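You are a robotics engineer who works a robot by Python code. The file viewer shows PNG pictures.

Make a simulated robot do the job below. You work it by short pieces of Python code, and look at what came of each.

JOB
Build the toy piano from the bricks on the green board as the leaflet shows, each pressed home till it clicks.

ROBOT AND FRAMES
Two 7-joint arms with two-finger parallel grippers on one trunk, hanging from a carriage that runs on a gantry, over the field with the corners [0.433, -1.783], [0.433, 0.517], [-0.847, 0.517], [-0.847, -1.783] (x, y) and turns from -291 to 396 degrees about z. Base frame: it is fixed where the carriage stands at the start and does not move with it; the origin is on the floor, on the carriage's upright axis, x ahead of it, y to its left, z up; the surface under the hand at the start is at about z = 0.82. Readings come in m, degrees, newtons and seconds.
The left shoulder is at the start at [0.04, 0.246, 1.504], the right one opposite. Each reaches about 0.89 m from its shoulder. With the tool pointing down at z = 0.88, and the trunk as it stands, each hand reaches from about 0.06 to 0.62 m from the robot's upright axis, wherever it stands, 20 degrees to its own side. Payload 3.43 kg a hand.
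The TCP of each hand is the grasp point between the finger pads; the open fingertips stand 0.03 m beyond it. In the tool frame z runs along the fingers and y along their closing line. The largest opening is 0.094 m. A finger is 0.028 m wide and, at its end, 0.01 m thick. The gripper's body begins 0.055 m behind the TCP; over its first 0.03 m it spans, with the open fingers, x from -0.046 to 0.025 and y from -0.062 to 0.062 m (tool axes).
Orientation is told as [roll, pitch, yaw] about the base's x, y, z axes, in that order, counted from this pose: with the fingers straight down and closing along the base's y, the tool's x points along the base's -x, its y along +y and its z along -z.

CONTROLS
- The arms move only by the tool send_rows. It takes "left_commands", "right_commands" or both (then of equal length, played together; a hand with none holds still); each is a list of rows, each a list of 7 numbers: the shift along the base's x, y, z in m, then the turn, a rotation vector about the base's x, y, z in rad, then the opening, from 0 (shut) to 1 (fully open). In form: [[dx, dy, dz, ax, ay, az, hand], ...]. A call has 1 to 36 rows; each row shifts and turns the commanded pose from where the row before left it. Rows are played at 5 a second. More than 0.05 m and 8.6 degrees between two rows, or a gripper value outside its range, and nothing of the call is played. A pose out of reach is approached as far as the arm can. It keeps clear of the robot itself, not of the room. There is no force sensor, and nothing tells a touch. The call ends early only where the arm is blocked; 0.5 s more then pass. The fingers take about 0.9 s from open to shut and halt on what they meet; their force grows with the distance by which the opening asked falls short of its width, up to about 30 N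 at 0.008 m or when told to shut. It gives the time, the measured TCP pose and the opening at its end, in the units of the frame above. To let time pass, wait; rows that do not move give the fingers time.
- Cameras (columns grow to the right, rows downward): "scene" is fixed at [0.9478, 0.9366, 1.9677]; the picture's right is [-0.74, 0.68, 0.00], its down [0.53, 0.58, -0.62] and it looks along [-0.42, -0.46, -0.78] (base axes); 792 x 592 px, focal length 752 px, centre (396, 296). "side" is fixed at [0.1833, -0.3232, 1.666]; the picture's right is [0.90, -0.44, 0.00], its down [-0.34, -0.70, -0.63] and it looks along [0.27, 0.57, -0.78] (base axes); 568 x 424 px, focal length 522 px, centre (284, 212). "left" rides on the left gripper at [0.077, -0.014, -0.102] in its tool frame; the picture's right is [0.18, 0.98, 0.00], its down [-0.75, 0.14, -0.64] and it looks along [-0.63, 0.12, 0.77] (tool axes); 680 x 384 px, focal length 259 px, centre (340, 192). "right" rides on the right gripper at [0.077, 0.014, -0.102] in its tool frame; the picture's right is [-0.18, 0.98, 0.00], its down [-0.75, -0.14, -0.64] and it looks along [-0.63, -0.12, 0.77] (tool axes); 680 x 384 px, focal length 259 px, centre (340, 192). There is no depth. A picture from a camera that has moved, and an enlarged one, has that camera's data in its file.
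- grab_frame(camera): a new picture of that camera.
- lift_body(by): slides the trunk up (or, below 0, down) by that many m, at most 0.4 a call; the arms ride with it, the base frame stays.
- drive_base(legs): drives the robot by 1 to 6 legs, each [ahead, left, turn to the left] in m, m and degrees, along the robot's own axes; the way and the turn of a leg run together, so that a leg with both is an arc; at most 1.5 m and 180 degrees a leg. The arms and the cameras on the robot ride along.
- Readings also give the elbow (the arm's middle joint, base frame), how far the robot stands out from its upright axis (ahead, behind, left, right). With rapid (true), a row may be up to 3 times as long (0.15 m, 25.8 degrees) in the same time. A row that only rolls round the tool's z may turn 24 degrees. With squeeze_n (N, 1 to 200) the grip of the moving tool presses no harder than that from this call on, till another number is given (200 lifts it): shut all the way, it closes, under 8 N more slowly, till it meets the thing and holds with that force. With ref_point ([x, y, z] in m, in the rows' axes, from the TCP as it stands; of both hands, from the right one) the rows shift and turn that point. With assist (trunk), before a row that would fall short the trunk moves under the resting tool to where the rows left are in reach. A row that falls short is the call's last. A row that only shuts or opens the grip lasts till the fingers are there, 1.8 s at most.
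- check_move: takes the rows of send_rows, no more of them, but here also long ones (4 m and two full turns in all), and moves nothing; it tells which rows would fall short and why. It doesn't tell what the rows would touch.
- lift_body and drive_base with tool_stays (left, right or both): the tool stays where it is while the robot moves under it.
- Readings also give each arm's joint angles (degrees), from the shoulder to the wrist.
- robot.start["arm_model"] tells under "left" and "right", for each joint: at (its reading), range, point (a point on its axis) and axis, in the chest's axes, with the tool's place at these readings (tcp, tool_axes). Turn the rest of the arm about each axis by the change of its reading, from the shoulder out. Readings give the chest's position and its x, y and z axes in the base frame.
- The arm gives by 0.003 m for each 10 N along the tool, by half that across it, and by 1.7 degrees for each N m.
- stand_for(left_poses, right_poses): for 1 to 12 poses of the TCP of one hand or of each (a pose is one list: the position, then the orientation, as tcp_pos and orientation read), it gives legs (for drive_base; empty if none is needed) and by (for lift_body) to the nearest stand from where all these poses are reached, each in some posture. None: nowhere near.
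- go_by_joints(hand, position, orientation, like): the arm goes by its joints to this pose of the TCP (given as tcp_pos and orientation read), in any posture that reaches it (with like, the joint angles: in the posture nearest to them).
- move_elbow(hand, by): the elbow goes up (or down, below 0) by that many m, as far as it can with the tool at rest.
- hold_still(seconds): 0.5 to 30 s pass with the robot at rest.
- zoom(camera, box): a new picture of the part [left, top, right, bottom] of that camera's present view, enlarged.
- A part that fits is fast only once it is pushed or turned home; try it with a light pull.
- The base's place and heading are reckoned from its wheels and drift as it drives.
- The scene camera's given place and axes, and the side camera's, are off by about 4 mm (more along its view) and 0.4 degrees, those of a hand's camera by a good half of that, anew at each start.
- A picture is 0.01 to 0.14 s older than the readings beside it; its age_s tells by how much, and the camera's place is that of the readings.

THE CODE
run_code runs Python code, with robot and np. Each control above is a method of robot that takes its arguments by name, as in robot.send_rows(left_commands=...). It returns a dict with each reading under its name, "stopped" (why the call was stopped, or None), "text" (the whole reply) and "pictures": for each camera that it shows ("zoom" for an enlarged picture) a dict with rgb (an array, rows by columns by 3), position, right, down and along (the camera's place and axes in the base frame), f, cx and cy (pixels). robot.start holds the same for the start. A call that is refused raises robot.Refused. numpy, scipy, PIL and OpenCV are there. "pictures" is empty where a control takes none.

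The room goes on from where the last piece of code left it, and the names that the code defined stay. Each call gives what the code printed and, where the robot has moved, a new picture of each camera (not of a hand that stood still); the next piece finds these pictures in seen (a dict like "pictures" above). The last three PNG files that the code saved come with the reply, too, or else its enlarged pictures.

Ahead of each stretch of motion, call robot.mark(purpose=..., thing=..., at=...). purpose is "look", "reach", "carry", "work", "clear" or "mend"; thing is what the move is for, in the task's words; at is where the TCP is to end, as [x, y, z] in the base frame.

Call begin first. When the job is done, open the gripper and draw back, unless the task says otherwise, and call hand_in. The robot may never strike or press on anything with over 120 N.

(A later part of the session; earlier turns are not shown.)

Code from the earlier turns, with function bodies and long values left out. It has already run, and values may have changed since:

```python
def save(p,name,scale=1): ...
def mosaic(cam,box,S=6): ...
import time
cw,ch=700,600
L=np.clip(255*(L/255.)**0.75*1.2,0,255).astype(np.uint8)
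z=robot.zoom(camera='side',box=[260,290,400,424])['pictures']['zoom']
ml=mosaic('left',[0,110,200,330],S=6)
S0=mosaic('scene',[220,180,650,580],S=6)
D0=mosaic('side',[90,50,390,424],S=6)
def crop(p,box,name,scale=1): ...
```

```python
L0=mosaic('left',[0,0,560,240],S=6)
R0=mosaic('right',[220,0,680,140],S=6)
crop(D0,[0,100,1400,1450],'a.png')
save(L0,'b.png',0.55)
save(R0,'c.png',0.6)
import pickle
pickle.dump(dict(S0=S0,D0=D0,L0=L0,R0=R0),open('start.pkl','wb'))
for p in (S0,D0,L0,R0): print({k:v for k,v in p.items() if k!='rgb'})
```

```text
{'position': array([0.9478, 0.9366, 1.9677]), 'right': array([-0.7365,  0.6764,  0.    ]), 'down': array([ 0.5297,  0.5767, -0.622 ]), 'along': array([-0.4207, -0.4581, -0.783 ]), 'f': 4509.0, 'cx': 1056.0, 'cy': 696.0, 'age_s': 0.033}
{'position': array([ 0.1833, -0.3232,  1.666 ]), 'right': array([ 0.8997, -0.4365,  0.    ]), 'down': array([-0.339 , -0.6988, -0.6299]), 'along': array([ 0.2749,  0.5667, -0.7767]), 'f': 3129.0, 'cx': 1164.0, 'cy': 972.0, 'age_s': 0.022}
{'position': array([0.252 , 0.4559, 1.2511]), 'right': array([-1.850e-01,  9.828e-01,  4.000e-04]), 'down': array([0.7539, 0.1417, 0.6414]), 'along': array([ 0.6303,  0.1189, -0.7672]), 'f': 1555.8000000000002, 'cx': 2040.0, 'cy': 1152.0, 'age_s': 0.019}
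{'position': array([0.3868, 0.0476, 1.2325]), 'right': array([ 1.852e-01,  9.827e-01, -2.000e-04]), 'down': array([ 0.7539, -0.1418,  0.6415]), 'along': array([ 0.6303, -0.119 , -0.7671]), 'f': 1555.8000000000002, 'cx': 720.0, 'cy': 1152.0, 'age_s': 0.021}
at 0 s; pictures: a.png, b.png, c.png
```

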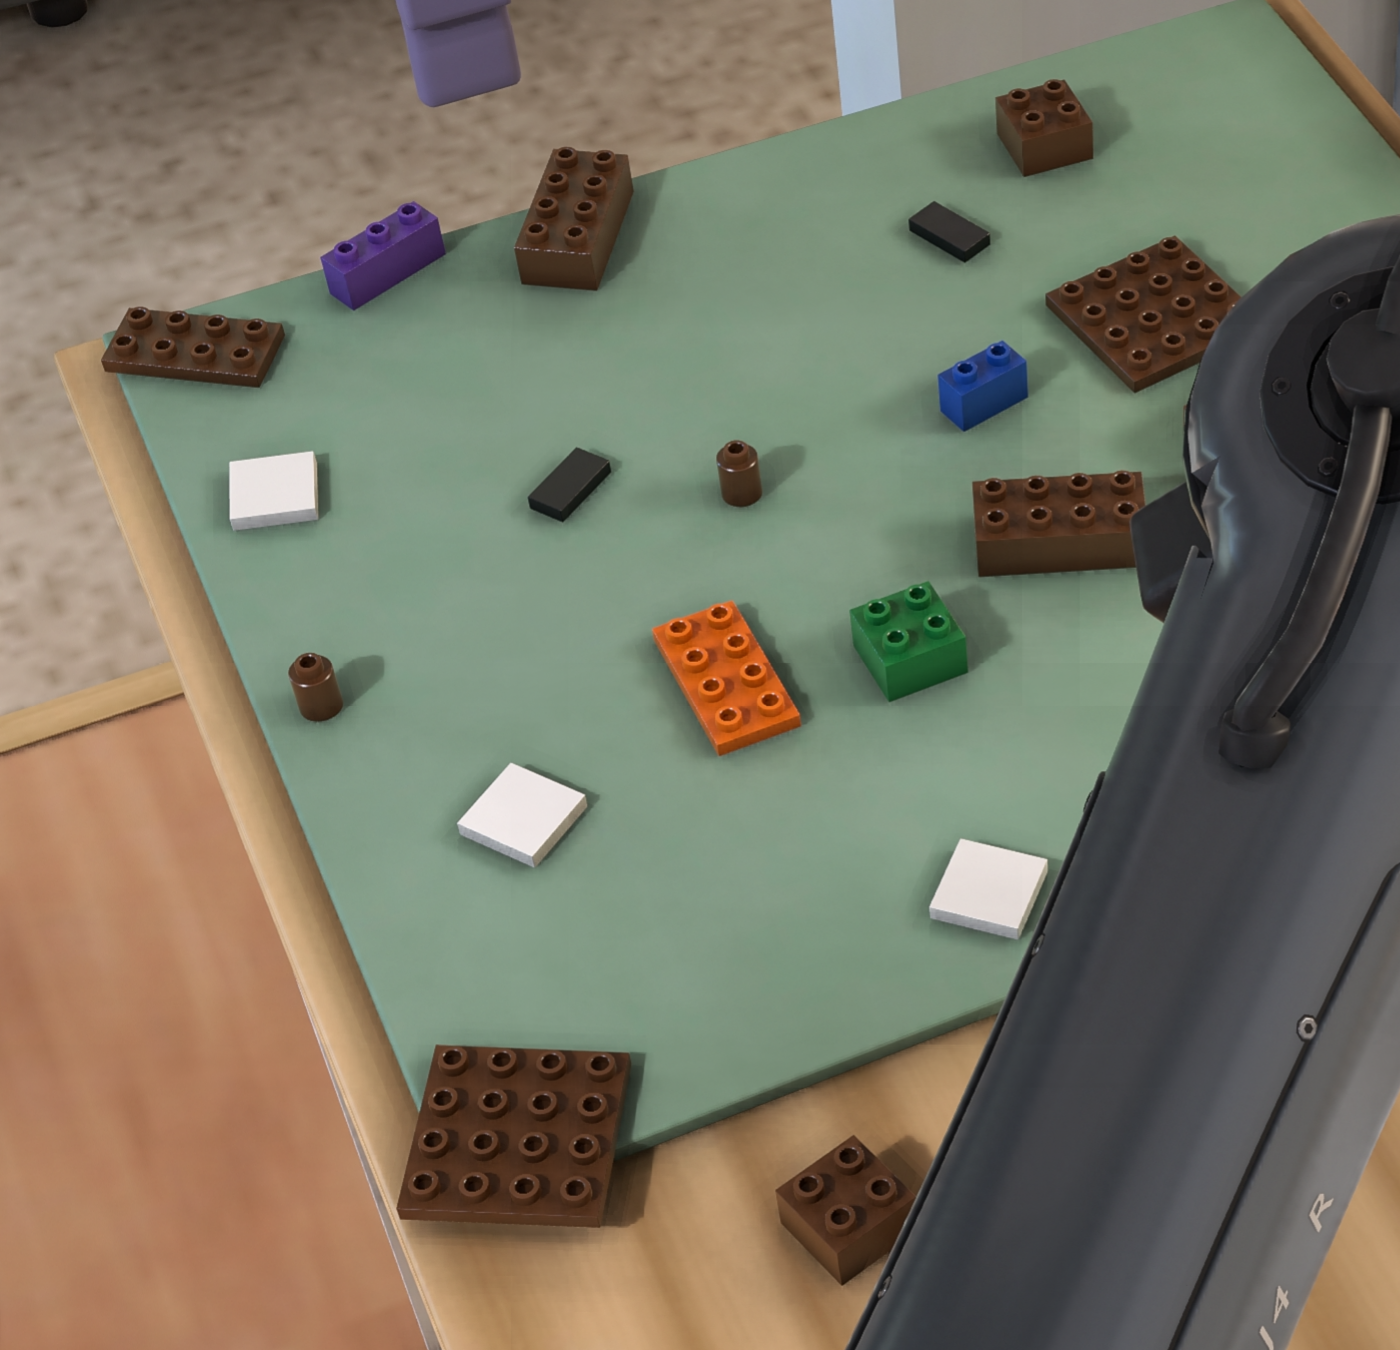

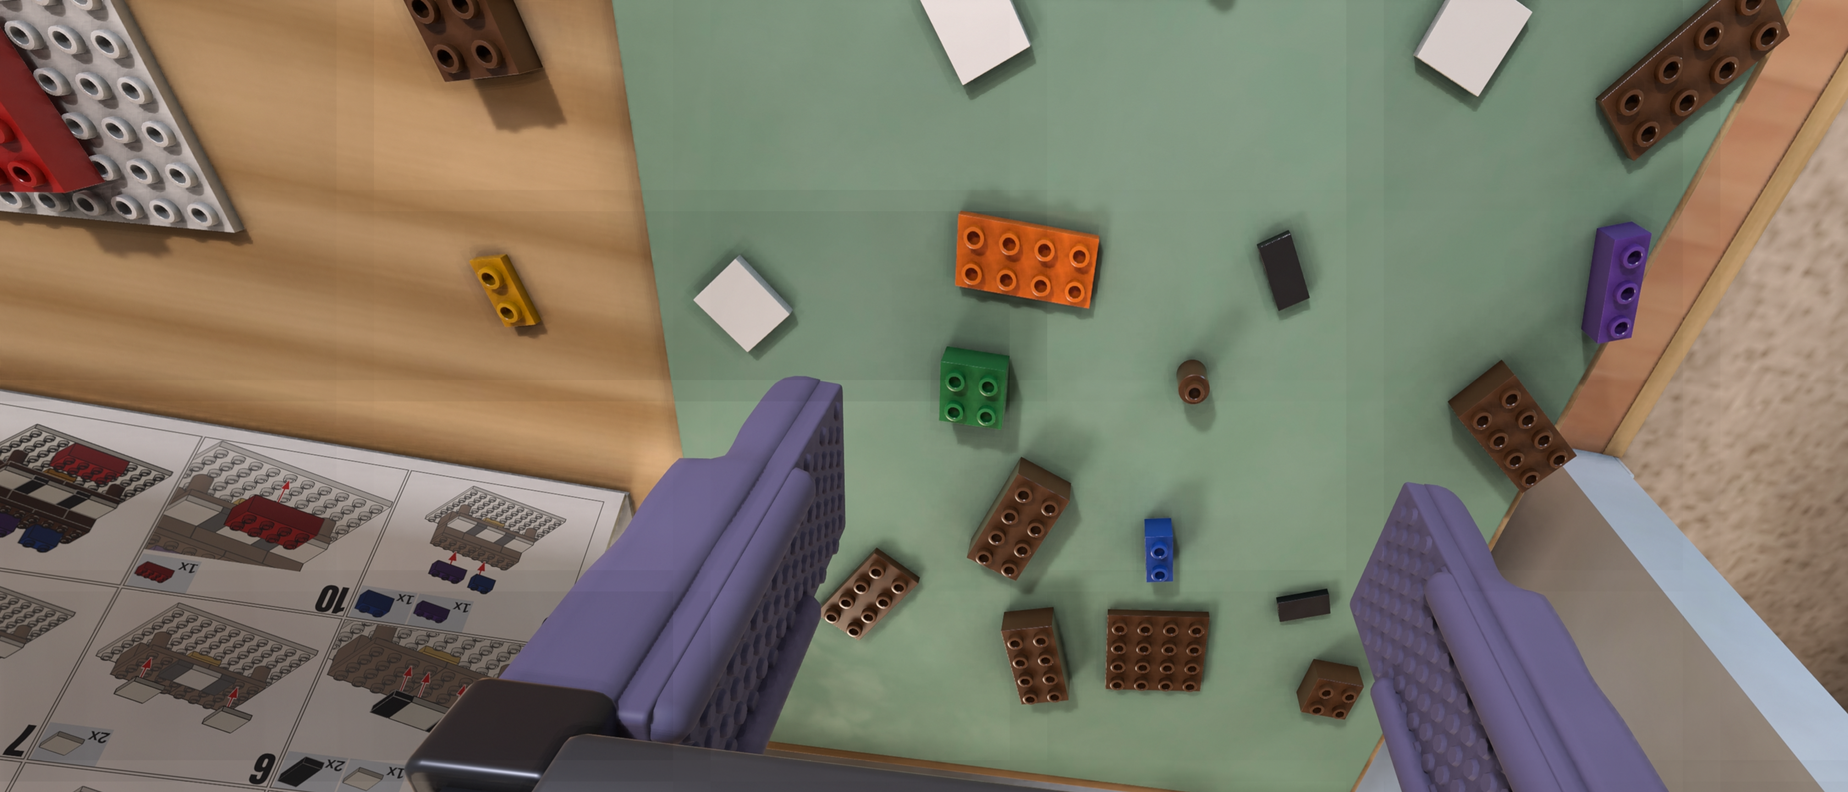

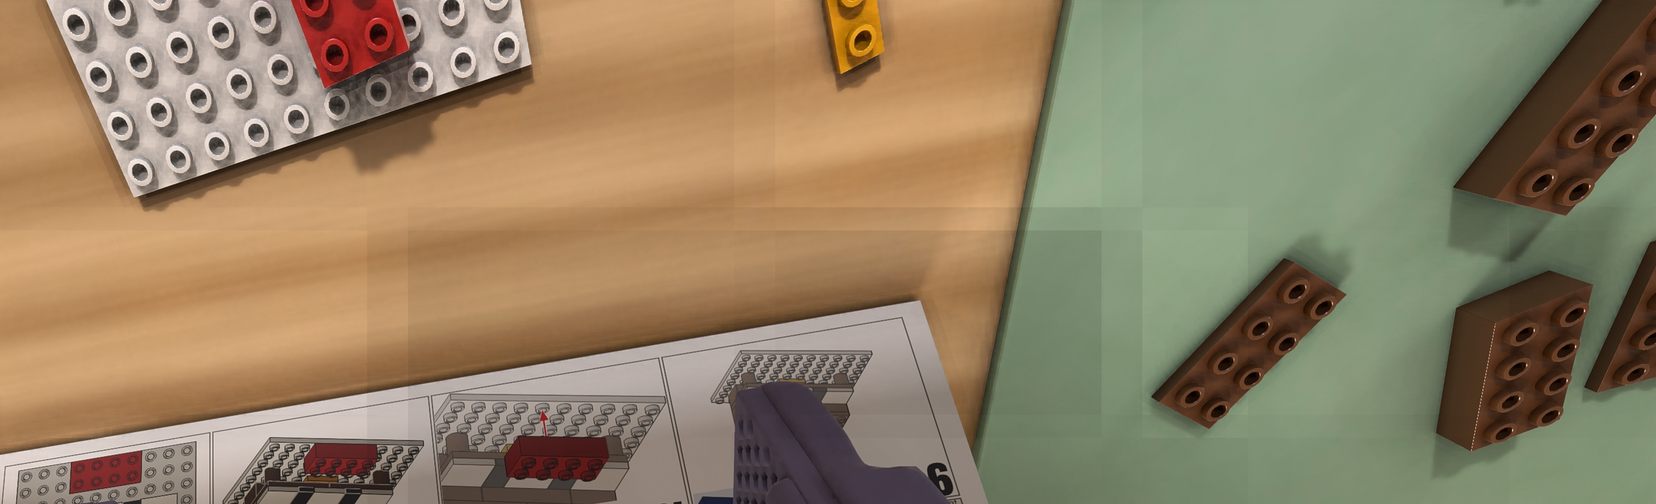

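```python
from scipy.optimize import least_squares
from scipy.spatial.transform import Rotation as Rot
from scipy.ndimage import map_coordinates, gaussian_filter
def ray(p,uv):
    d=np.array(p['along'])+np.array(p['right'])*(uv[0]+0.5-p['cx'])/p['f']+np.array(p['down'])*(uv[1]+0.5-p['cy'])/p['f']
    return d/np.linalg.norm(d)
def onz(p,uv,z):
    d=ray(p,uv);o=np.array(p['position']);return o+d*(z-o[2])/d[2]
def proj(p,X):
    X=np.asarray(X,float)-p['position']
    z=X@p['along']
    return np.stack([p['cx']-0.5+p['f']*(X@p['right'])/z,p['cy']-0.5+p['f']*(X@p['down'])/z],-1)
def tri(obs):
    A=np.zeros((3,3));b=np.zeros(3)
    for p,uv in obs:
        d=ray(p,uv);M=np.eye(3)-np.outer(d,d);A+=M;b+=M@p['position']
    X=np.linalg.solve(A,b)
    return X,[np.linalg.norm(np.cross(X-p['position'],ray(p,uv))) for p,uv in obs]
np.set_printoptions(precision=4,suppress=True,linewidth=150)
A=np.array([450,400]);B=np.array([450,1150]);C=np.array([1500,1050])
for a,b,l in [((409,462),(1019,927),(694,299)),((510,462),(930,906),(739,255)),((509,545),(961,839),(791,310)),((406,545),(1048,858),(748,351))]:
    print(tri([(S0,A+a),(D0,np.array(b)+[0,100])]),tri([(S0,A+a),(D0,np.array(b)+[0,100]),(L0,np.array(l)/0.55)]))
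for a,b in [((690,105),(601,1213)),((873,71),(399,1207)),((927,212),(436,1046)),((739,249),(630,1053))]:
    print(tri([(S0,A+a),(D0,np.array(b)+[0,100])]))
for a,b in [((664,678),(890,668)),((739,740),(850,606)),((665,803),(929,582)),((589,740),(967,642))]:
    print(tri([(S0,A+a),(D0,np.array(b)+[0,100])]))
crop(D0,[1000,1450,1750,2244],'a.png')
```

```text
(array([0.4259, 0.2819, 0.8338]), [np.float64(0.002967417268401524), np.float64(0.002967417268401503)]) (array([0.4263, 0.2816, 0.8346]), [np.float64(0.002624563544451852), np.float64(0.0033954064010666184), np.float64(0.0009918079009335911)])
(array([0.4025, 0.3032, 0.8338]), [np.float64(0.0030952951038489157), np.float64(0.0030952951038486004)]) (array([0.4026, 0.3034, 0.8338]), [np.float64(0.003095706441430909), np.float64(0.0031078985873410113), np.float64(0.0003198942937148448)])
(array([0.4238, 0.3262, 0.8332]), [np.float64(0.002911454990698934), np.float64(0.0029114549906989287)]) (array([0.424 , 0.3261, 0.8336]), [np.float64(0.0027378452206603824), np.float64(0.003100324600381746), np.float64(0.00044226564947817784)])
(array([0.4473, 0.3051, 0.8336]), [np.float64(0.002995993592679619), np.float64(0.0029959935926796286)]) (array([0.4477, 0.3047, 0.8345]), [np.float64(0.002623678630464211), np.float64(0.0034798004805619773), np.float64(0.0011258141188015458)])
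(array([0.2607, 0.2342, 0.8348]), [np.float64(0.0030608098183537665), np.float64(0.003060809818353874)])
(array([0.2046, 0.2642, 0.8342]), [np.float64(0.003365332232861213), np.float64(0.003365332232861234)])
(array([0.2342, 0.3195, 0.8338]), [np.float64(0.0035242591747641203), np.float64(0.003524259174764059)])
(array([0.2903, 0.2893, 0.8337]), [np.float64(0.003375840940747465), np.float64(0.0033758409407475304)])
(array([0.4285, 0.4001, 0.846 ]), [np.float64(0.002309633973478199), np.float64(0.002309633973478295)])
(array([0.4273, 0.4323, 0.848 ]), [np.float64(0.00309856236481207), np.float64(0.00309856236481221)])
(array([0.4579, 0.4326, 0.8465]), [np.float64(0.002685241019545613), np.float64(0.0026852410195455523)])
(array([0.4589, 0.4007, 0.8448]), [np.float64(0.0026025974063467435), np.float64(0.0026025974063467595)])
at 0 s; pictures: a.png
```

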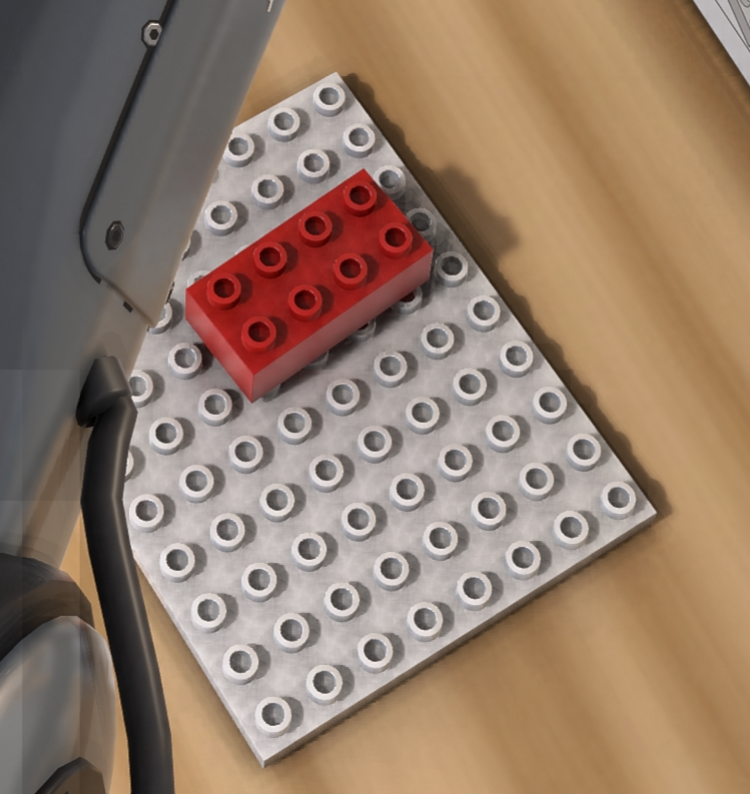

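```python
lib=r'''
import numpy as np, cv2
from PIL import Image
from scipy.optimize import least_squares
from scipy.spatial.transform import Rotation as Rot
from scipy.ndimage import map_coordinates, gaussian_filter
PIT=0.016
G=dict(gap=0.0002,rs=0.0048,rh=0.003,hs=0.0035,hb=0.0192,hp=0.0064,rr=0.0078)
def Rz(a):
    c,s=np.cos(a),np.sin(a);return np.array([[c,-s,0],[s,c,0],[0,0,1.]])
def studs_of(pt):
    if not pt['studs']: return np.zeros((0,2))
    return np.array([[(i-(pt['nx']-1)/2)*PIT,(j-(pt['ny']-1)/2)*PIT] for i in range(pt['nx']) for j in range(pt['ny'])])
def hof(pt,g=None):
    g=g or G
    return g['hb'] if pt['tall'] else g['hp']
def model(pt,g=None,nc=12,step=0.002):
    """points, tangents, kinds (0 top edge,1 bottom,2 vertical,3 stud rim,4 hole)"""
    g=g or G
    P=[];T=[];K=[];h=hof(pt,g)
    if pt.get('round'):
        a=np.arange(32)*2*np.pi/32
        for z,k in((h,0),(0,1)):
            P.append(np.c_[g['rr']*np.cos(a),g['rr']*np.sin(a),np.full(32,z)]);T.append(np.c_[-np.sin(a),np.cos(a),0*a]);K.append(np.full(32,k))
    else:
        hx=pt['nx']*PIT/2-g['gap']/2;hy=pt['ny']*PIT/2-g['gap']/2
        c=np.array([[hx,hy],[-hx,hy],[-hx,-hy],[hx,-hy]])
        for i in range(4):
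            a,b=c[i],c[(i+1)%4];n=int(round((pt['nx'] if i%2==0 else pt['ny'])*PIT/step))
            s=(np.arange(n)+0.5)/n;q=a+(b-a)*s[:,None];t=np.r_[(b-a)/np.linalg.norm(b-a),0]
            for z,k in((h,0),(0,1)):
                P.append(np.c_[q,np.full(n,z)]);T.append(np.tile(t,(n,1)));K.append(np.full(n,k))
            n=8 if pt['tall'] else 2
            P.append(np.c_[np.tile(a,(n,1)),h*(np.arange(n)+1)/(n+1)]);T.append(np.tile([0,0,1.],(n,1)));K.append(np.full(n,2))
    st=studs_of(pt)
    if len(st):
        if pt.get('round'): nc=24
        a=np.arange(nc)*2*np.pi/nc;cs=np.c_[np.cos(a),np.sin(a)]
        for r,k in((g['rs'],3),(g['rh'],4)):
            q=(st[:,None,:]+r*cs[None]).reshape(-1,2)
            P.append(np.c_[q,np.full(len(q),h+g['hs'])]);T.append(np.tile(np.c_[-cs[:,1],cs[:,0],0*a],(len(st),1)));K.append(np.full(len(q),k))
    return np.vstack(P),np.vstack(T),np.concatenate(K)
def hit_box(O,D,lo,hi):
    with np.errstate(divide='ignore',invalid='ignore'):
        t1=(lo-O)/D;t2=(hi-O)/D
    tn=np.minimum(t1,t2).max(1);tf=np.maximum(t1,t2).min(1)
    return (tf>np.maximum(tn,0))&(tn<1)
def hit_cyl(O,D,c,r,z0,z1):
    o=O[:,:2]-c;d=D[:,:2];a=(d*d).sum(1)+1e-15;b=(o*d).sum(1);cc=(o*o).sum(1)-r*r
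    di=b*b-a*cc;ok=di>0;s=np.sqrt(np.maximum(di,0));ta=(-b-s)/a;tb=(-b+s)/a
    u1=(z0-O[:,2])/D[:,2];u2=(z1-O[:,2])/D[:,2]
    tn=np.maximum(ta,np.minimum(u1,u2));tf=np.minimum(tb,np.maximum(u1,u2))
    return ok&(tf>np.maximum(tn,0))&(tn<1)
def occluded(X,cam,pt,R,t,own=False):
    O=(X-t)@R;D=((cam-X))@R;h=hof(pt);e=0.00012 if own else -0.0004
    if pt.get('round'): m=hit_cyl(O,D,np.zeros(2),G['rr']-e,e,h-e)
    else:
        hx=pt['nx']*PIT/2-G['gap']/2-e;hy=pt['ny']*PIT/2-G['gap']/2-e
        m=hit_box(O,D,np.array([-hx,-hy,e]),np.array([hx,hy,h-e]))
    for c in studs_of(pt):
        m|=hit_cyl(O,D,c,G['rs']+0.0004,h+0.0001,h+G['hs']-0.0001)
    return m
def cproj(p,X):
    X=np.asarray(X,float)-p['position']
    z=X@p['along']
    return np.stack([p['cx']-0.5+p['f']*(X@p['right'])/z,p['cy']-0.5+p['f']*(X@p['down'])/z],-1)
def camadj(p,d):
    q={k:v for k,v in p.items()}
    R=Rot.from_rotvec(d[3:6]).as_matrix()
    q['position']=p['position']+d[:3]
    for k in('right','down','along'): q[k]=R@p[k]
    return q
def ortho(p):
    M=np.c_[p['right'],p['down'],p['along']];U,_,V=np.linalg.svd(M);M=U@V
    p['right'],p['down'],p['along']=M[:,0].copy(),M[:,1].copy(),M[:,2].copy();p['position']=np.array(p['position'],float);return p
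def prep(p):
    if 'sm' not in p:
        p['sm']=cv2.GaussianBlur(np.sqrt(p['rgb'].astype(np.float32))*16,(0,0),0.9)
    return p['sm']
def edges(p,X,T,win,thr=2.0):
    sm=prep(p);uv=cproj(p,X);t=cproj(p,X+T*1e-4)-uv;t/=np.linalg.norm(t,axis=1)[:,None]+1e-12
    n=np.c_[-t[:,1],t[:,0]];s=np.arange(-win-1,win+1.01,0.5)
    H,W=sm.shape[:2];prof=0
    for o in(-1.2,0,1.2):
        q=uv[:,None,:]+n[:,None,:]*s[None,:,None]+t[:,None,:]*o
        prof=prof+np.stack([map_coordinates(sm[...,c],[q[...,1],q[...,0]],order=1,mode='nearest') for c in range(3)],-1)/3
    g=np.linalg.norm(prof[:,2:]-prof[:,:-2],axis=2)/np.sqrt(3);s=s[1:-1]
    w=np.exp(-0.5*(s/(win*0.9))**2)
    pk=np.zeros_like(g,bool);pk[:,1:-1]=(g[:,1:-1]>=g[:,:-2])&(g[:,1:-1]>g[:,2:])
    i=np.argmax(g*w*pk,1);i=np.clip(i,1,len(s)-2);r=np.arange(len(i))
    a,b,c=g[r,i-1],g[r,i],g[r,i+1];off=s[i]+0.5*np.clip(0.5*(a-c)/(a-2*b+c-1e-9),-1,1)
    ok=pk[r,i]&(b>thr)&(uv[:,0]>win+2)&(uv[:,0]<W-win-3)&(uv[:,1]>win+2)&(uv[:,1]<H-win-3)&((X-p['position'])@p['along']>0.02)
    return uv+n*off[:,None],n,ok,b
def draw(p,Xs,name,box=None,scale=1,pad=40,col=(0,255,255)):
    uv=cproj(p,Xs)
    H,W=p['rgb'].shape[:2]
    if box is None: box=[max(0,uv[:,0].min()-pad),max(0,uv[:,1].min()-pad),min(W,uv[:,0].max()+pad),min(H,uv[:,1].max()+pad)]
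    l,t,r,b=[int(v) for v in box]
    im=cv2.resize(p['rgb'][t:b,l:r],None,fx=scale,fy=scale,interpolation=cv2.INTER_CUBIC)
    for u in uv:
        cv2.circle(im,(int(((u[0]-l+0.5)*scale-0.5)*16),int(((u[1]-t+0.5)*scale-0.5)*16)),14,col,-1,cv2.LINE_AA,4)
    if name: Image.fromarray(im).save(name)
    return im
'''
open('lib.py','w').write(lib); exec(lib)
for p in (S0,D0,L0,R0): ortho(p)
ZT=0.821;ZB=0.8272
def mk(nx,ny,tall,studs=True,round=False): return dict(nx=nx,ny=ny,tall=tall,studs=studs,round=round)
raw={
'B22a':(mk(2,2,1),'T',A,[(455,115),(536,152),(487,213),(404,178)]),
'P44a':(mk(4,4,0),'B',A,[(690,105),(873,71),(927,212),(739,249)]),
'Y':(mk(2,1,0),'T',A,[(183,296),(223,315),(168,378),(129,359)]),
'W1':(mk(2,2,0,0),'B',A,[(409,462),(510,462),(509,545),(406,545)]),
'W2':(mk(2,2,0,0),'B',A,[(948,415),(1047,430),(1032,508),(933,493)]),
'W3':(mk(2,2,0,0),'B',A,[(1470,771),(1557,730),(1618,808),(1531,849)]),
'C1':(mk(1,1,1,1,1),'B',A,[(1299,502)]),
'Or':(mk(4,2,0),'B',A,[(823,587),(973,712),(902,772),(750,645)]),
'Gr':(mk(2,2,1),'B',A,[(664,678),(739,740),(665,803),(589,740)]),
'P24a':(mk(4,2,0),'B',B,[(42,164),(260,135),(273,228),(52,258)]),
'B24a':(mk(4,2,1),'B',B,[(425,198),(630,128),(672,214),(463,288)]),
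'B24b':(mk(4,2,1),'B',B,[(345,364),(442,413),(324,598),(223,547)]),
'Bl':(mk(2,1,1),'B',B,[(744,352),(789,379),(728,462),(681,435)]),
'P44b':(mk(4,4,0),'B',B,[(539,507),(721,640),(575,816),(390,678)]),
'K1':(mk(2,1,0,0),'B',B,[(871,693),(981,738),(960,786),(850,741)]),
'B22b':(mk(2,2,1),'B',B,[(860,890),(942,982),(850,1058),(767,966)]),
'C2':(mk(1,1,1,1,1),'B',B,[(984,165)]),
'K2':(mk(2,1,0,0),'B',C,[(125,195),(177,205),(163,293),(110,284)]),
'P24b':(mk(4,2,0),'B',C,[(636,297),(850,269),(885,362),(668,391)]),
'Pu':(mk(3,1,1),'B',C,[(619,437),(672,458),(621,598),(567,577)]),
'B24c':(mk(4,2,1),'B',C,[(316,568),(428,551),(495,763),(380,782)]),
'Base':(mk(10,8,0),'T',np.zeros(2),[(377,107),(691,321),(425,529),(109,299)]),
'Red':(mk(4,2,1),'R',np.zeros(2),np.array([(644,364),(746,420),(561,583),(457,524)])/1.5),
}
ZS={'T':ZT,'B':ZB,'R':ZT+0.0099}
parts={}
for n,(pt,sup,off,pts) in raw.items():
    z=ZS[sup]+hof(pt)+(G['hs'] if pt['round'] else 0)
    X=np.array([onz(S0,off+np.array(q),z) for q in pts]);c=X.mean(0);yaw=0;ls=None
    if len(X)==4:
        e1=(X[1]-X[0]+X[2]-X[3])/2;e2=(X[3]-X[0]+X[2]-X[1])/2
        ls=np.linalg.norm(e1),np.linalg.norm(e2)
        e=e1 if ls[0]>=ls[1] else e2;yaw=np.arctan2(e[1],e[0])%np.pi
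    parts[n]=dict(pt,sup=sup,t=np.r_[c[:2],ZS[sup]],yaw=yaw,R=Rz(yaw))
    print(n,c,round(np.degrees(yaw),1),np.array(ls)*1000 if ls else '')
```

```text
B22a [0.3374 0.2068 0.8402] 107.8 [31.1556 30.8768]
P44a [0.2505 0.2755 0.8336] 151.4 [63.3466 63.2413]
Y [0.448  0.1887 0.8274] 15.5 [15.2281 30.1741]
W1 [0.4276 0.3028 0.8336] 47.5 [31.6051 31.6854]
W2 [0.2948 0.4029 0.8336] 126.7 [31.1365 30.8526]
W3 [0.2602 0.5979 0.8336] 164.8 [31.0118 30.7276]
C1 [0.2457 0.4853 0.8499] 0.0 
Or [0.3812 0.4335 0.8336] 91.5 [63.0766 30.8811]
Gr [0.4457 0.4154 0.8464] 2.0 [31.0139 31.0565]
P24a [0.5956 0.362  0.8336] 146.3 [63.4052 31.3124]
B24a [0.5198 0.4464 0.8464] 159.2 [63.1934 30.8939]
B24b [0.6198 0.47   0.8464] 18.3 [31.3474 62.9913]
Bl [0.524  0.5282 0.8464] 12.8 [15.0092 30.8562]
P44b [0.6064 0.5453 0.8336] 9.1 [62.9472 63.3715]
K1 [0.5516 0.6267 0.8336] 113.7 [31.3033 14.7809]
B22b [0.6118 0.6642 0.8464] 87.6 [31.1768 31.1509]
C2 [0.4204 0.522  0.8499] 0.0 
K2 [0.3628 0.5523 0.8336] 34.9 [15.3311 30.438 ]
P24b [0.2535 0.691  0.8336] 145.8 [64.0022 30.8826]
Pu [0.3367 0.7045 0.8464] 21.8 [15.2021 47.3161]
B24c [0.414  0.6932 0.8464] 56.9 [31.6063 62.9422]
Base [ 0.387  -0.01    0.8274] 95.9 [158.6101 126.6378]
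Red [0.399  0.0111 0.8501] 10.5 [30.6107 62.5412]
at 0 s; pictures: none, as the robot has not moved
```

```python
G['gap']=0.0008;G['rr']=0.0075
cams={'S':S0,'D':D0,'L':L0,'R':R0}
cd={k:np.zeros(6) for k in cams}
# init by hand-picked points
def corner_pts(n):
    pt=parts[n];return pt['t']+[0,0,hof(pt)+(G['hs'] if pt['round'] else 0)]
Dp={'C1':(308,662),'C2':(736,448)}
Dq={'W1':[(1019,927),(930,906),(961,839),(1048,858)],'P44a':[(601,1213),(399,1207),(436,1046),(630,1053)],'W3':[(229,461),(314,452),(317,510),(231,519)],'B22b':[(996,92),(1066,79),(1093,124),(1023,139)]}
ptsD=[(corner_pts(n),np.array(v)+[0,100]) for n,v in Dp.items()]+[(corner_pts(n),np.mean(v,0)+[0,100]) for n,v in Dq.items()]
def basecorner(sx,sy):
    b=parts['Base'];return b['t']+b['R']@np.array([sx*0.0796,sy*0.0636,0.0064])
ptsD+=[(basecorner(1,-1),np.array([1337,1522])),(basecorner(-1,-1),np.array([1656,1962])),(basecorner(-1,1),np.array([1264,2209]))]
ptsL=[(corner_pts('W1'),np.mean([(694,299),(739,255),(791,310),(748,351)],0)/0.55),(corner_pts('C2'),np.array([1194,392])/0.55),(corner_pts('K2'),np.array([1284,273])/0.55),(basecorner(1,-1),np.array([233,230])/0.55),(corner_pts('K1'),np.array([1304,609])/0.55),(corner_pts('P44b'),np.array([1156,651])/0.55)]
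ptsR=[(basecorner(1,-1),np.array([531,66])/0.6),(basecorner(-1,-1),np.array([134,197])/0.6),(corner_pts('P24a'),np.array([1252,343])/0.6)]
for k,pp in (('D',ptsD),('L',ptsL),('R',ptsR)):
    X=np.array([a for a,b in pp]);U=np.array([b for a,b in pp])
    f=lambda d:np.r_[(cproj(camadj(cams[k],d),X)-U).ravel()/2,d[:3]/0.005,d[3:]/0.008]
    r=least_squares(f,np.zeros(6),x_scale=0.001);cd[k]=r.x;print(k,r.x,(r.fun[:-6]*2).round(1))
def visible(n,pt,X,cam,others):
    m=~occluded(X,cam,pt,pt['R'],pt['t'],own=True)
    for o,q in others.items():
        if o!=n and np.linalg.norm(q['t']-pt['t'])<0.13: m&=~occluded(X,cam,q,q['R'],q['t'])
    return m
maskD=np.zeros(D0['rgb'].shape[:2],np.uint8)
cv2.fillPoly(maskD,[np.array([(1800,300),(1330,310),(1230,380),(1180,500),(1125,600),(1135,720),(1090,900),(835,1450),(1235,1600),(1160,1790),(1130,1900),(1140,2030),(1185,2244),(0,2244),(0,1500),(835,1450),(1235,1600),(1800,1450)],np.int32)],1)
cv2.fillPoly(maskD,[np.array([(835,1450),(1235,1600),(1800,1450),(1800,300),(1090,900)],np.int32)],0)
cv2.fillPoly(maskD,[np.array([(1800,300),(1330,310),(1230,380),(1180,500),(1125,600),(1135,720),(1090,900),(835,1450),(1235,1600),(1310,1450),(1800,1000)],np.int32)],1)
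maskL=np.zeros(L0['rgb'].shape[:2],np.uint8)
cv2.fillPoly(maskL,[(np.array([(780,370),(850,380),(850,560),(770,792),(450,792)])/0.55).astype(np.int32)],1)
masks={'D':maskD,'L':maskL}
gk=['gap','rs','rh','hs','hb','hp','rr']
names=list(parts)
def bundle(win):
    obs=[]
    for k in cams:
        prep(cams[k]);p=camadj(cams[k],cd[k])
        for n in names:
            pt=parts[n];P,T,K=model(pt);X=P@pt['R'].T+pt['t']
            u=cproj(p,X.mean(0));H,W=p['rgb'].shape[:2]
            if not(-300<u[0]<W+300 and -300<u[1]<H+300):continue
            v=visible(n,pt,X,p['position'],parts)
            uv,nn,ok,g=edges(p,X,T@pt['R'].T,win)
            ok&=v
            if k in masks: ok&=masks[k][np.clip(uv[:,1].astype(int),0,H-1),np.clip(uv[:,0].astype(int),0,W-1)]==0
            if win>4: ok&=(K<3)
            if ok.sum()>5: obs.append((k,n,np.where(ok)[0],uv[ok],nn[ok],K[ok]))
    ck=list(cams)
    x0=np.r_[np.concatenate([cd[k] for k in ck]),np.concatenate([[*parts[n]['t'][:2],parts[n]['yaw']] for n in names]),ZS['T'],ZS['B'],ZS['R'],[G[k] for k in gk]]
    o=24+3*len(names)
    g0=np.array([G[k] for k in gk])
    def res(x,ret=False):
        g=dict(zip(gk,x[o+3:]));zs=dict(zip('TBR',x[o:o+3]));cc={k:camadj(cams[k],x[6*i:6*i+6]) for i,k in enumerate(ck)}
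        XX={}
        for i,n in enumerate(names):
            a=x[24+3*i:27+3*i];XX[n]=model(parts[n],g)[0]@Rz(a[2]).T+[a[0],a[1],zs[parts[n]['sup']]]
        r=[((cproj(cc[k],XX[n][ix])-uv)*nn).sum(1) for k,n,ix,uv,nn,K in obs]
        if ret:return r
        r=np.concatenate(r);c=max(0.7,win/5);r=np.sign(r)*c*np.sqrt(np.log1p((r/c)**2))
        pr=[np.r_[x[6*i:6*i+3]/(0.003 if k in 'SD' else 0.0016),x[6*i+3:6*i+6]/np.radians(0.25 if k in 'SD' else 0.15)] for i,k in enumerate(ck)]
        return np.r_[r/2,np.concatenate(pr),(x[o+3:]-g0)/(0.00001 if win>4 else 0.001),[(x[26+3*i]) for i,n in enumerate(names) if parts[n]['round']]]
    r=least_squares(res,x0,x_scale=0.001,max_nfev=8,diff_step=None);x=r.x
    for i,k in enumerate(ck):cd[k]=x[6*i:6*i+6]
    for i,s in enumerate('TBR'):ZS[s]=x[o+i]
    for i,k in enumerate(gk):G[k]=x[o+3+i]
    for i,n in enumerate(names):
        a=x[24+3*i:27+3*i];parts[n].update(t=np.r_[a[:2],ZS[parts[n]['sup']]],yaw=a[2],R=Rz(a[2]))
    rr=res(x,True)
    print(win,{k:round(float(np.median(np.abs(np.concatenate([a for a,ob in zip(rr,obs) if ob[0]==k])))),2) for k in ck},ZS,{k:round(v*1000,2) for k,v in G.items()})
t=time.time()
for w in (8,5,4,3,2.5): bundle(w)
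print(time.time()-t)
for k in cd: print(k,cd[k][:3]*1000,np.degrees(cd[k][3:]))
for n in names: print(n,parts[n]['t'],round(np.degrees(parts[n]['yaw']),1))
def allpts(p,ns):
    out=[]
    for n in ns:
        pt=parts[n];P,T,K=model(pt);X=P@pt['R'].T+pt['t'];out.append(X[visible(n,pt,X,p['position'],parts)])
    return np.vstack(out)
p=camadj(S0,cd['S']);draw(p,allpts(p,['Base','Red']),'a.png',scale=2)
p=camadj(L0,cd['L']);draw(p,allpts(p,['Or','Gr','C2','K2','Bl','B24a']),'b.png',scale=2)
p=camadj(D0,cd['D']);draw(p,allpts(p,['P44a','W2','C1','B22a']),'c.png',scale=2)
```

```text
D [ 0.0068  0.0069 -0.0024 -0.0066 -0.0056  0.0066] [-1.2  1.   0.7  3.3  0.7  4.8 -2.4  2.9 -1.9 -4.5  3.9 -0.5 -0.3 -3.7  0.4 -1.5  0.7 -1.3]
L [-0.0017 -0.0057 -0.0051  0.0038 -0.0081  0.0144] [-2.1 -0.4  0.3 -2.7  3.5  0.   1.5  1.4 -2.  -2.3 -2.7  4.2]
R [ 0.0057  0.0041 -0.0014 -0.0084 -0.004   0.0011] [ 0.4 -5.7  0.9  4.7 -1.3  1.8]
8 {'S': 0.33, 'D': 0.4, 'L': 0.56, 'R': 1.05} {'T': np.float64(0.8224029070203931), 'B': np.float64(0.8313256291849742), 'R': np.float64(0.8329648171144214)} {'gap': np.float64(0.79), 'rs': np.float64(4.8), 'rh': np.float64(3.0), 'hs': np.float64(3.5), 'hb': np.float64(19.19), 'hp': np.float64(6.39), 'rr': np.float64(7.5)}
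5 {'S': 0.28, 'D': 0.35, 'L': 0.47, 'R': 0.39} {'T': np.float64(0.8223140821428353), 'B': np.float64(0.8313070808540076), 'R': np.float64(0.8328867049234634)} {'gap': np.float64(0.78), 'rs': np.float64(4.8), 'rh': np.float64(3.0), 'hs': np.float64(3.5), 'hb': np.float64(19.18), 'hp': np.float64(6.38), 'rr': np.float64(7.5)}
4 {'S': 0.22, 'D': 0.26, 'L': 0.33, 'R': 0.24} {'T': np.float64(0.8219446277593455), 'B': np.float64(0.8309351783209683), 'R': np.float64(0.8325010402749725)} {'gap': np.float64(0.56), 'rs': np.float64(4.61), 'rh': np.float64(2.85), 'hs': np.float64(4.23), 'hb': np.float64(18.76), 'hp': np.float64(5.96), 'rr': np.float64(7.6)}
3 {'S': 0.19, 'D': 0.25, 'L': 0.31, 'R': 0.22} {'T': np.float64(0.8219497683398534), 'B': np.float64(0.8309277973564384), 'R': np.float64(0.832513316488502)} {'gap': np.float64(0.54), 'rs': np.float64(4.62), 'rh': np.float64(2.86), 'hs': np.float64(4.25), 'hb': np.float64(18.72), 'hp': np.float64(5.92), 'rr': np.float64(7.65)}
2.5 {'S': 0.19, 'D': 0.25, 'L': 0.3, 'R': 0.21} {'T': np.float64(0.8219584621006899), 'B': np.float64(0.8309346812396534), 'R': np.float64(0.8325230988569574)} {'gap': np.float64(0.53), 'rs': np.float64(4.62), 'rh': np.float64(2.86), 'hs': np.float64(4.26), 'hb': np.float64(18.71), 'hp': np.float64(5.92), 'rr': np.float64(7.67)}
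131.49307870864868
S [-0.2092 -0.3028  0.5105] [-0.1093 -0.0574 -0.3862]
D [ 2.1651  2.836  -2.4635] [ 0.0435 -0.0591 -0.1714]
L [-0.9797 -0.8486 -0.6477] [ 0.1867 -0.0924  0.0608]
R [0.4977 0.1444 1.2279] [-0.0065 -0.1624  0.0479]
B22a [0.3333 0.2076 0.822 ] 105.8
P44a [0.2484 0.2788 0.8309] 151.2
Y [0.4437 0.189  0.822 ] 15.8
W1 [0.4253 0.3047 0.8309] 46.9
W2 [0.2935 0.4058 0.8309] 125.8
W3 [0.2606 0.6008 0.8309] 164.8
C1 [0.2456 0.4888 0.8309] 8.2
Or [0.3801 0.4357 0.8309] 91.0
Gr [0.4442 0.4172 0.8309] 1.4
P24a [0.5934 0.3626 0.8309] 146.0
B24a [0.5184 0.4476 0.8309] 158.9
B24b [0.6185 0.4706 0.8309] 17.7
Bl [0.5235 0.5297 0.8309] 13.3
P44b [0.6055 0.5456 0.8309] 8.7
K1 [0.5515 0.6276 0.8309] 113.1
B22b [0.6116 0.6646 0.8309] 86.9
C2 [0.4205 0.5247 0.8309] 4.2
K2 [0.3625 0.5547 0.8309] 34.8
P24b [0.2546 0.6938 0.8309] 145.5
Pu [0.3376 0.7067 0.8309] 21.5
B24c [0.4146 0.6947 0.8309] 56.7
Base [ 0.381 -0.01   0.822] 95.3
Red [0.3941 0.0122 0.8325] 10.0
at 0 s; pictures: a.png, b.png, c.png
```

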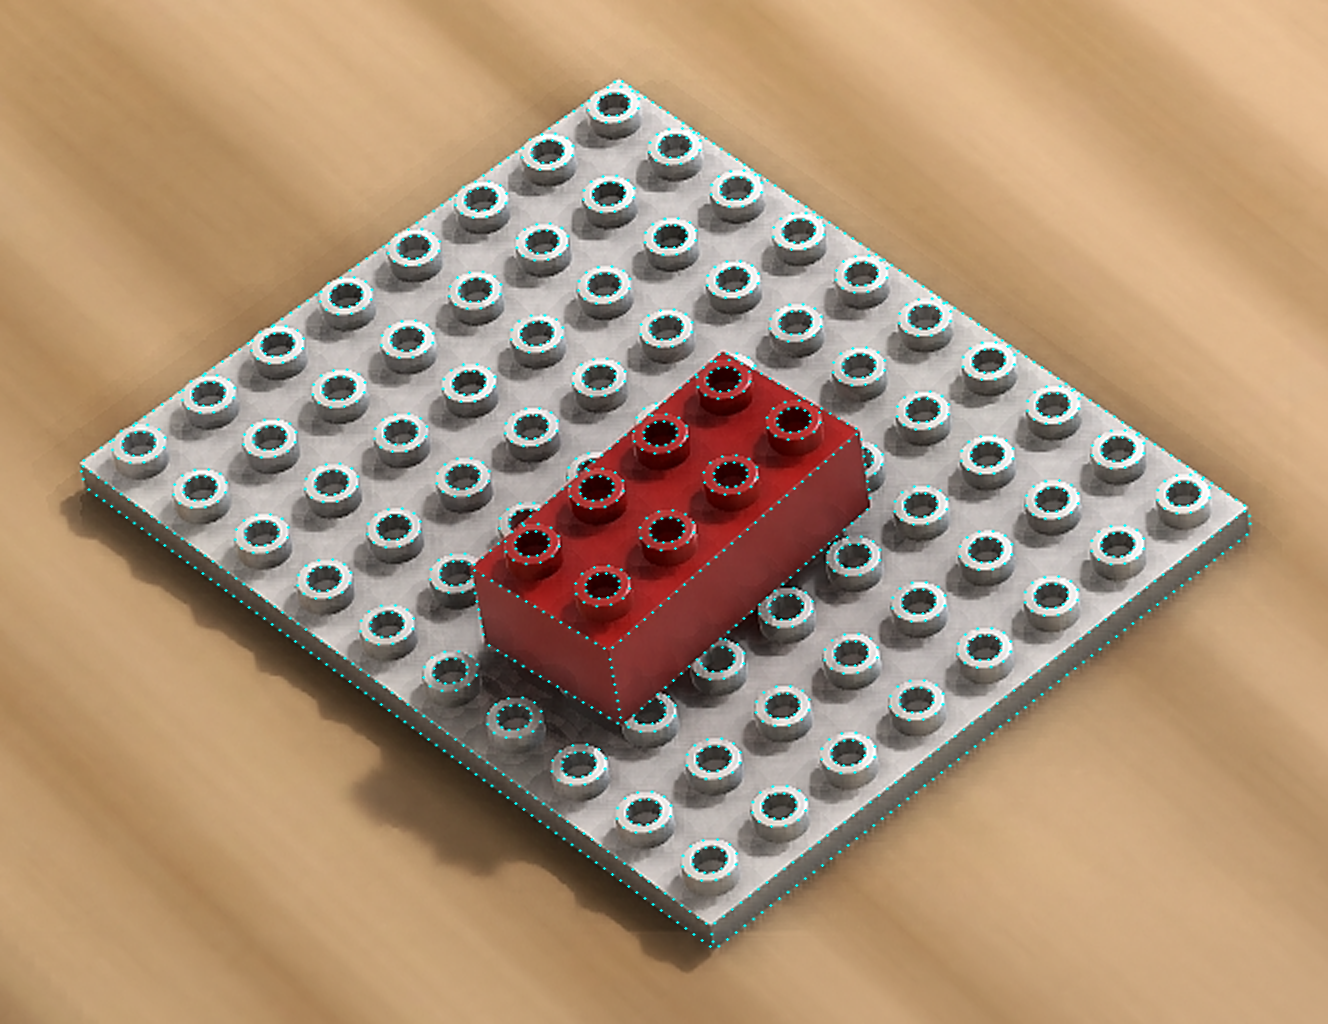

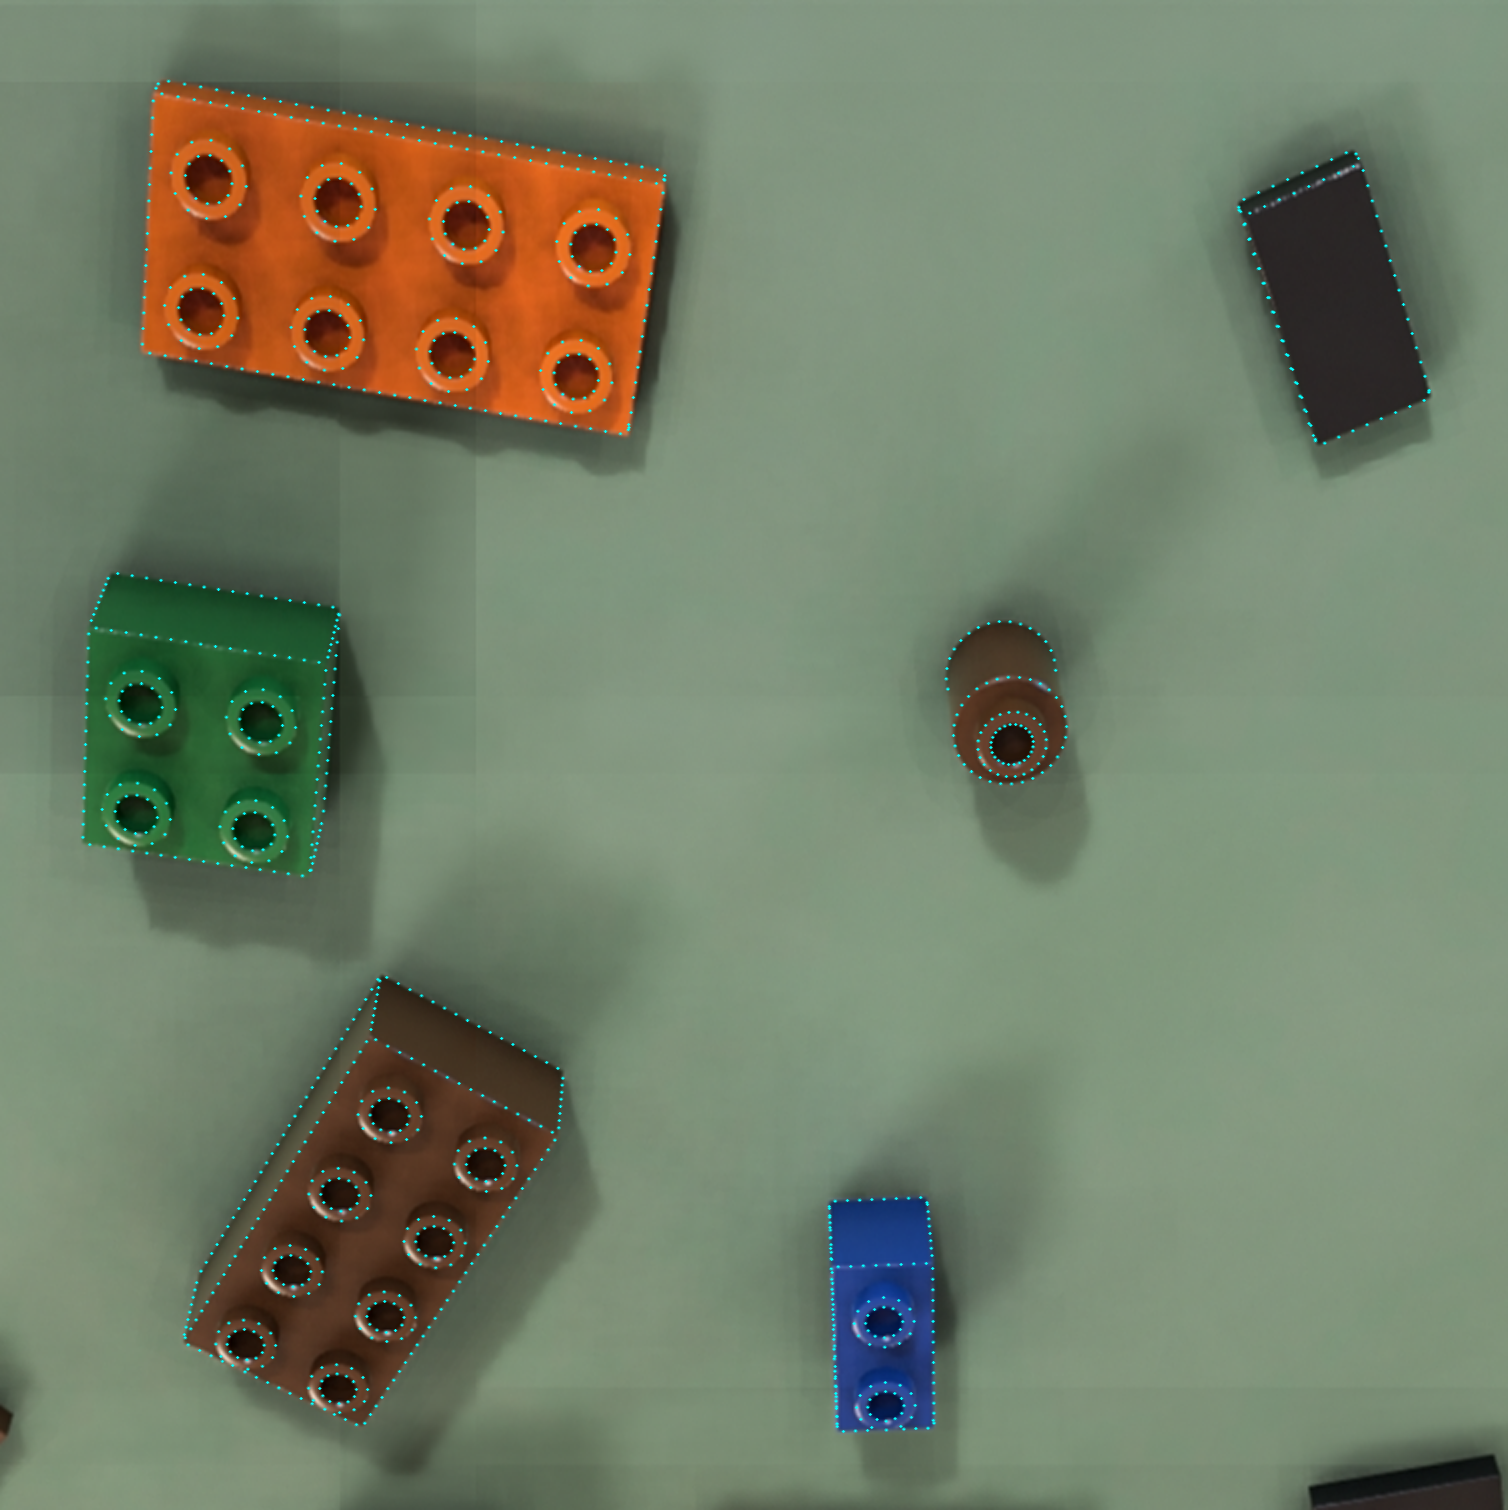

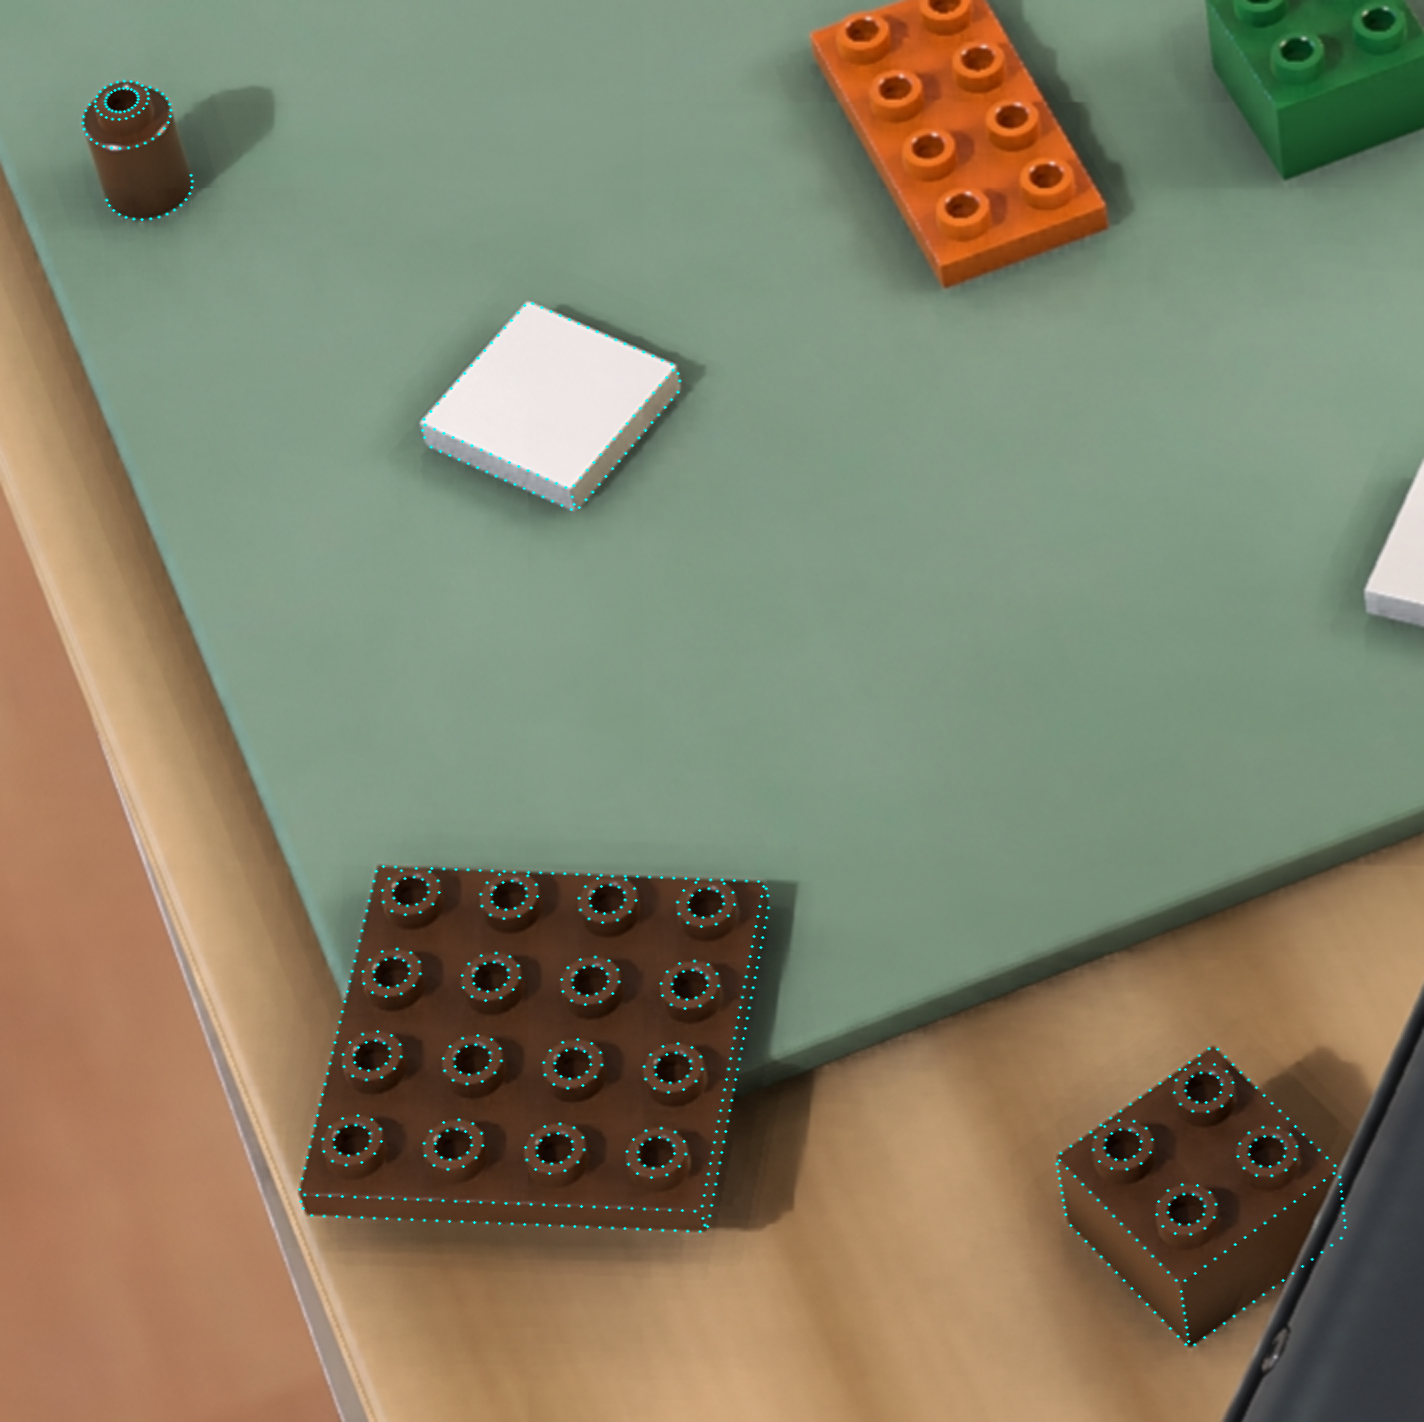

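```python
def zoomat(cam,X,S=6,base=None):
    b=base or robot.grab_frame(camera=cam)['pictures'][cam]
    H,W=b['rgb'].shape[:2];u=cproj(b,X)
    l=float(np.clip(u[0]-W/S/2,0,W-W/S-0.01));t=float(np.clip(u[1]-H/S/2,0,H-H/S-0.01))
    return ortho(robot.zoom(camera=cam,box=[l,t,l+W/S,t+H/S])['pictures']['zoom'])
tl=np.array(robot.start['left_tcp_pos']);tr=np.array(robot.start['right_tcp_pos'])
def fingerpts(tcp,R,op):
    P=[]
    for s in(-1,1):
        for x in(-0.014,0.014):
            for y in(0,0.01):
                for z in np.arange(0.0,0.0301,0.002): P.append([x,s*(op/2+y),z])
        for x in np.arange(-0.014,0.0141,0.002):
            for y in(0,0.01):P.append([x,s*(op/2+y),0.03])
    return np.array(P)@R.T+tcp
R00=np.diag([-1.,1,-1])
a=camadj(zoomat('scene',tl+[0,0,0.0]),cd['S']);draw(a,fingerpts(tl,R00,0.094),'a.png',box=[0,0,792,592],scale=2)
b=camadj(zoomat('side',tl+[0,0,0.0]),cd['D']);draw(b,fingerpts(tl,R00,0.094),'b.png',box=[0,0,568,424],scale=2)
c=camadj(zoomat('scene',tr+[0,0,0.0]),cd['S']);draw(c,fingerpts(tr,R00,0.094),'c.png',box=[0,0,792,592],scale=2)
```

```text
at 0 s; pictures: a.png, b.png, c.png
```

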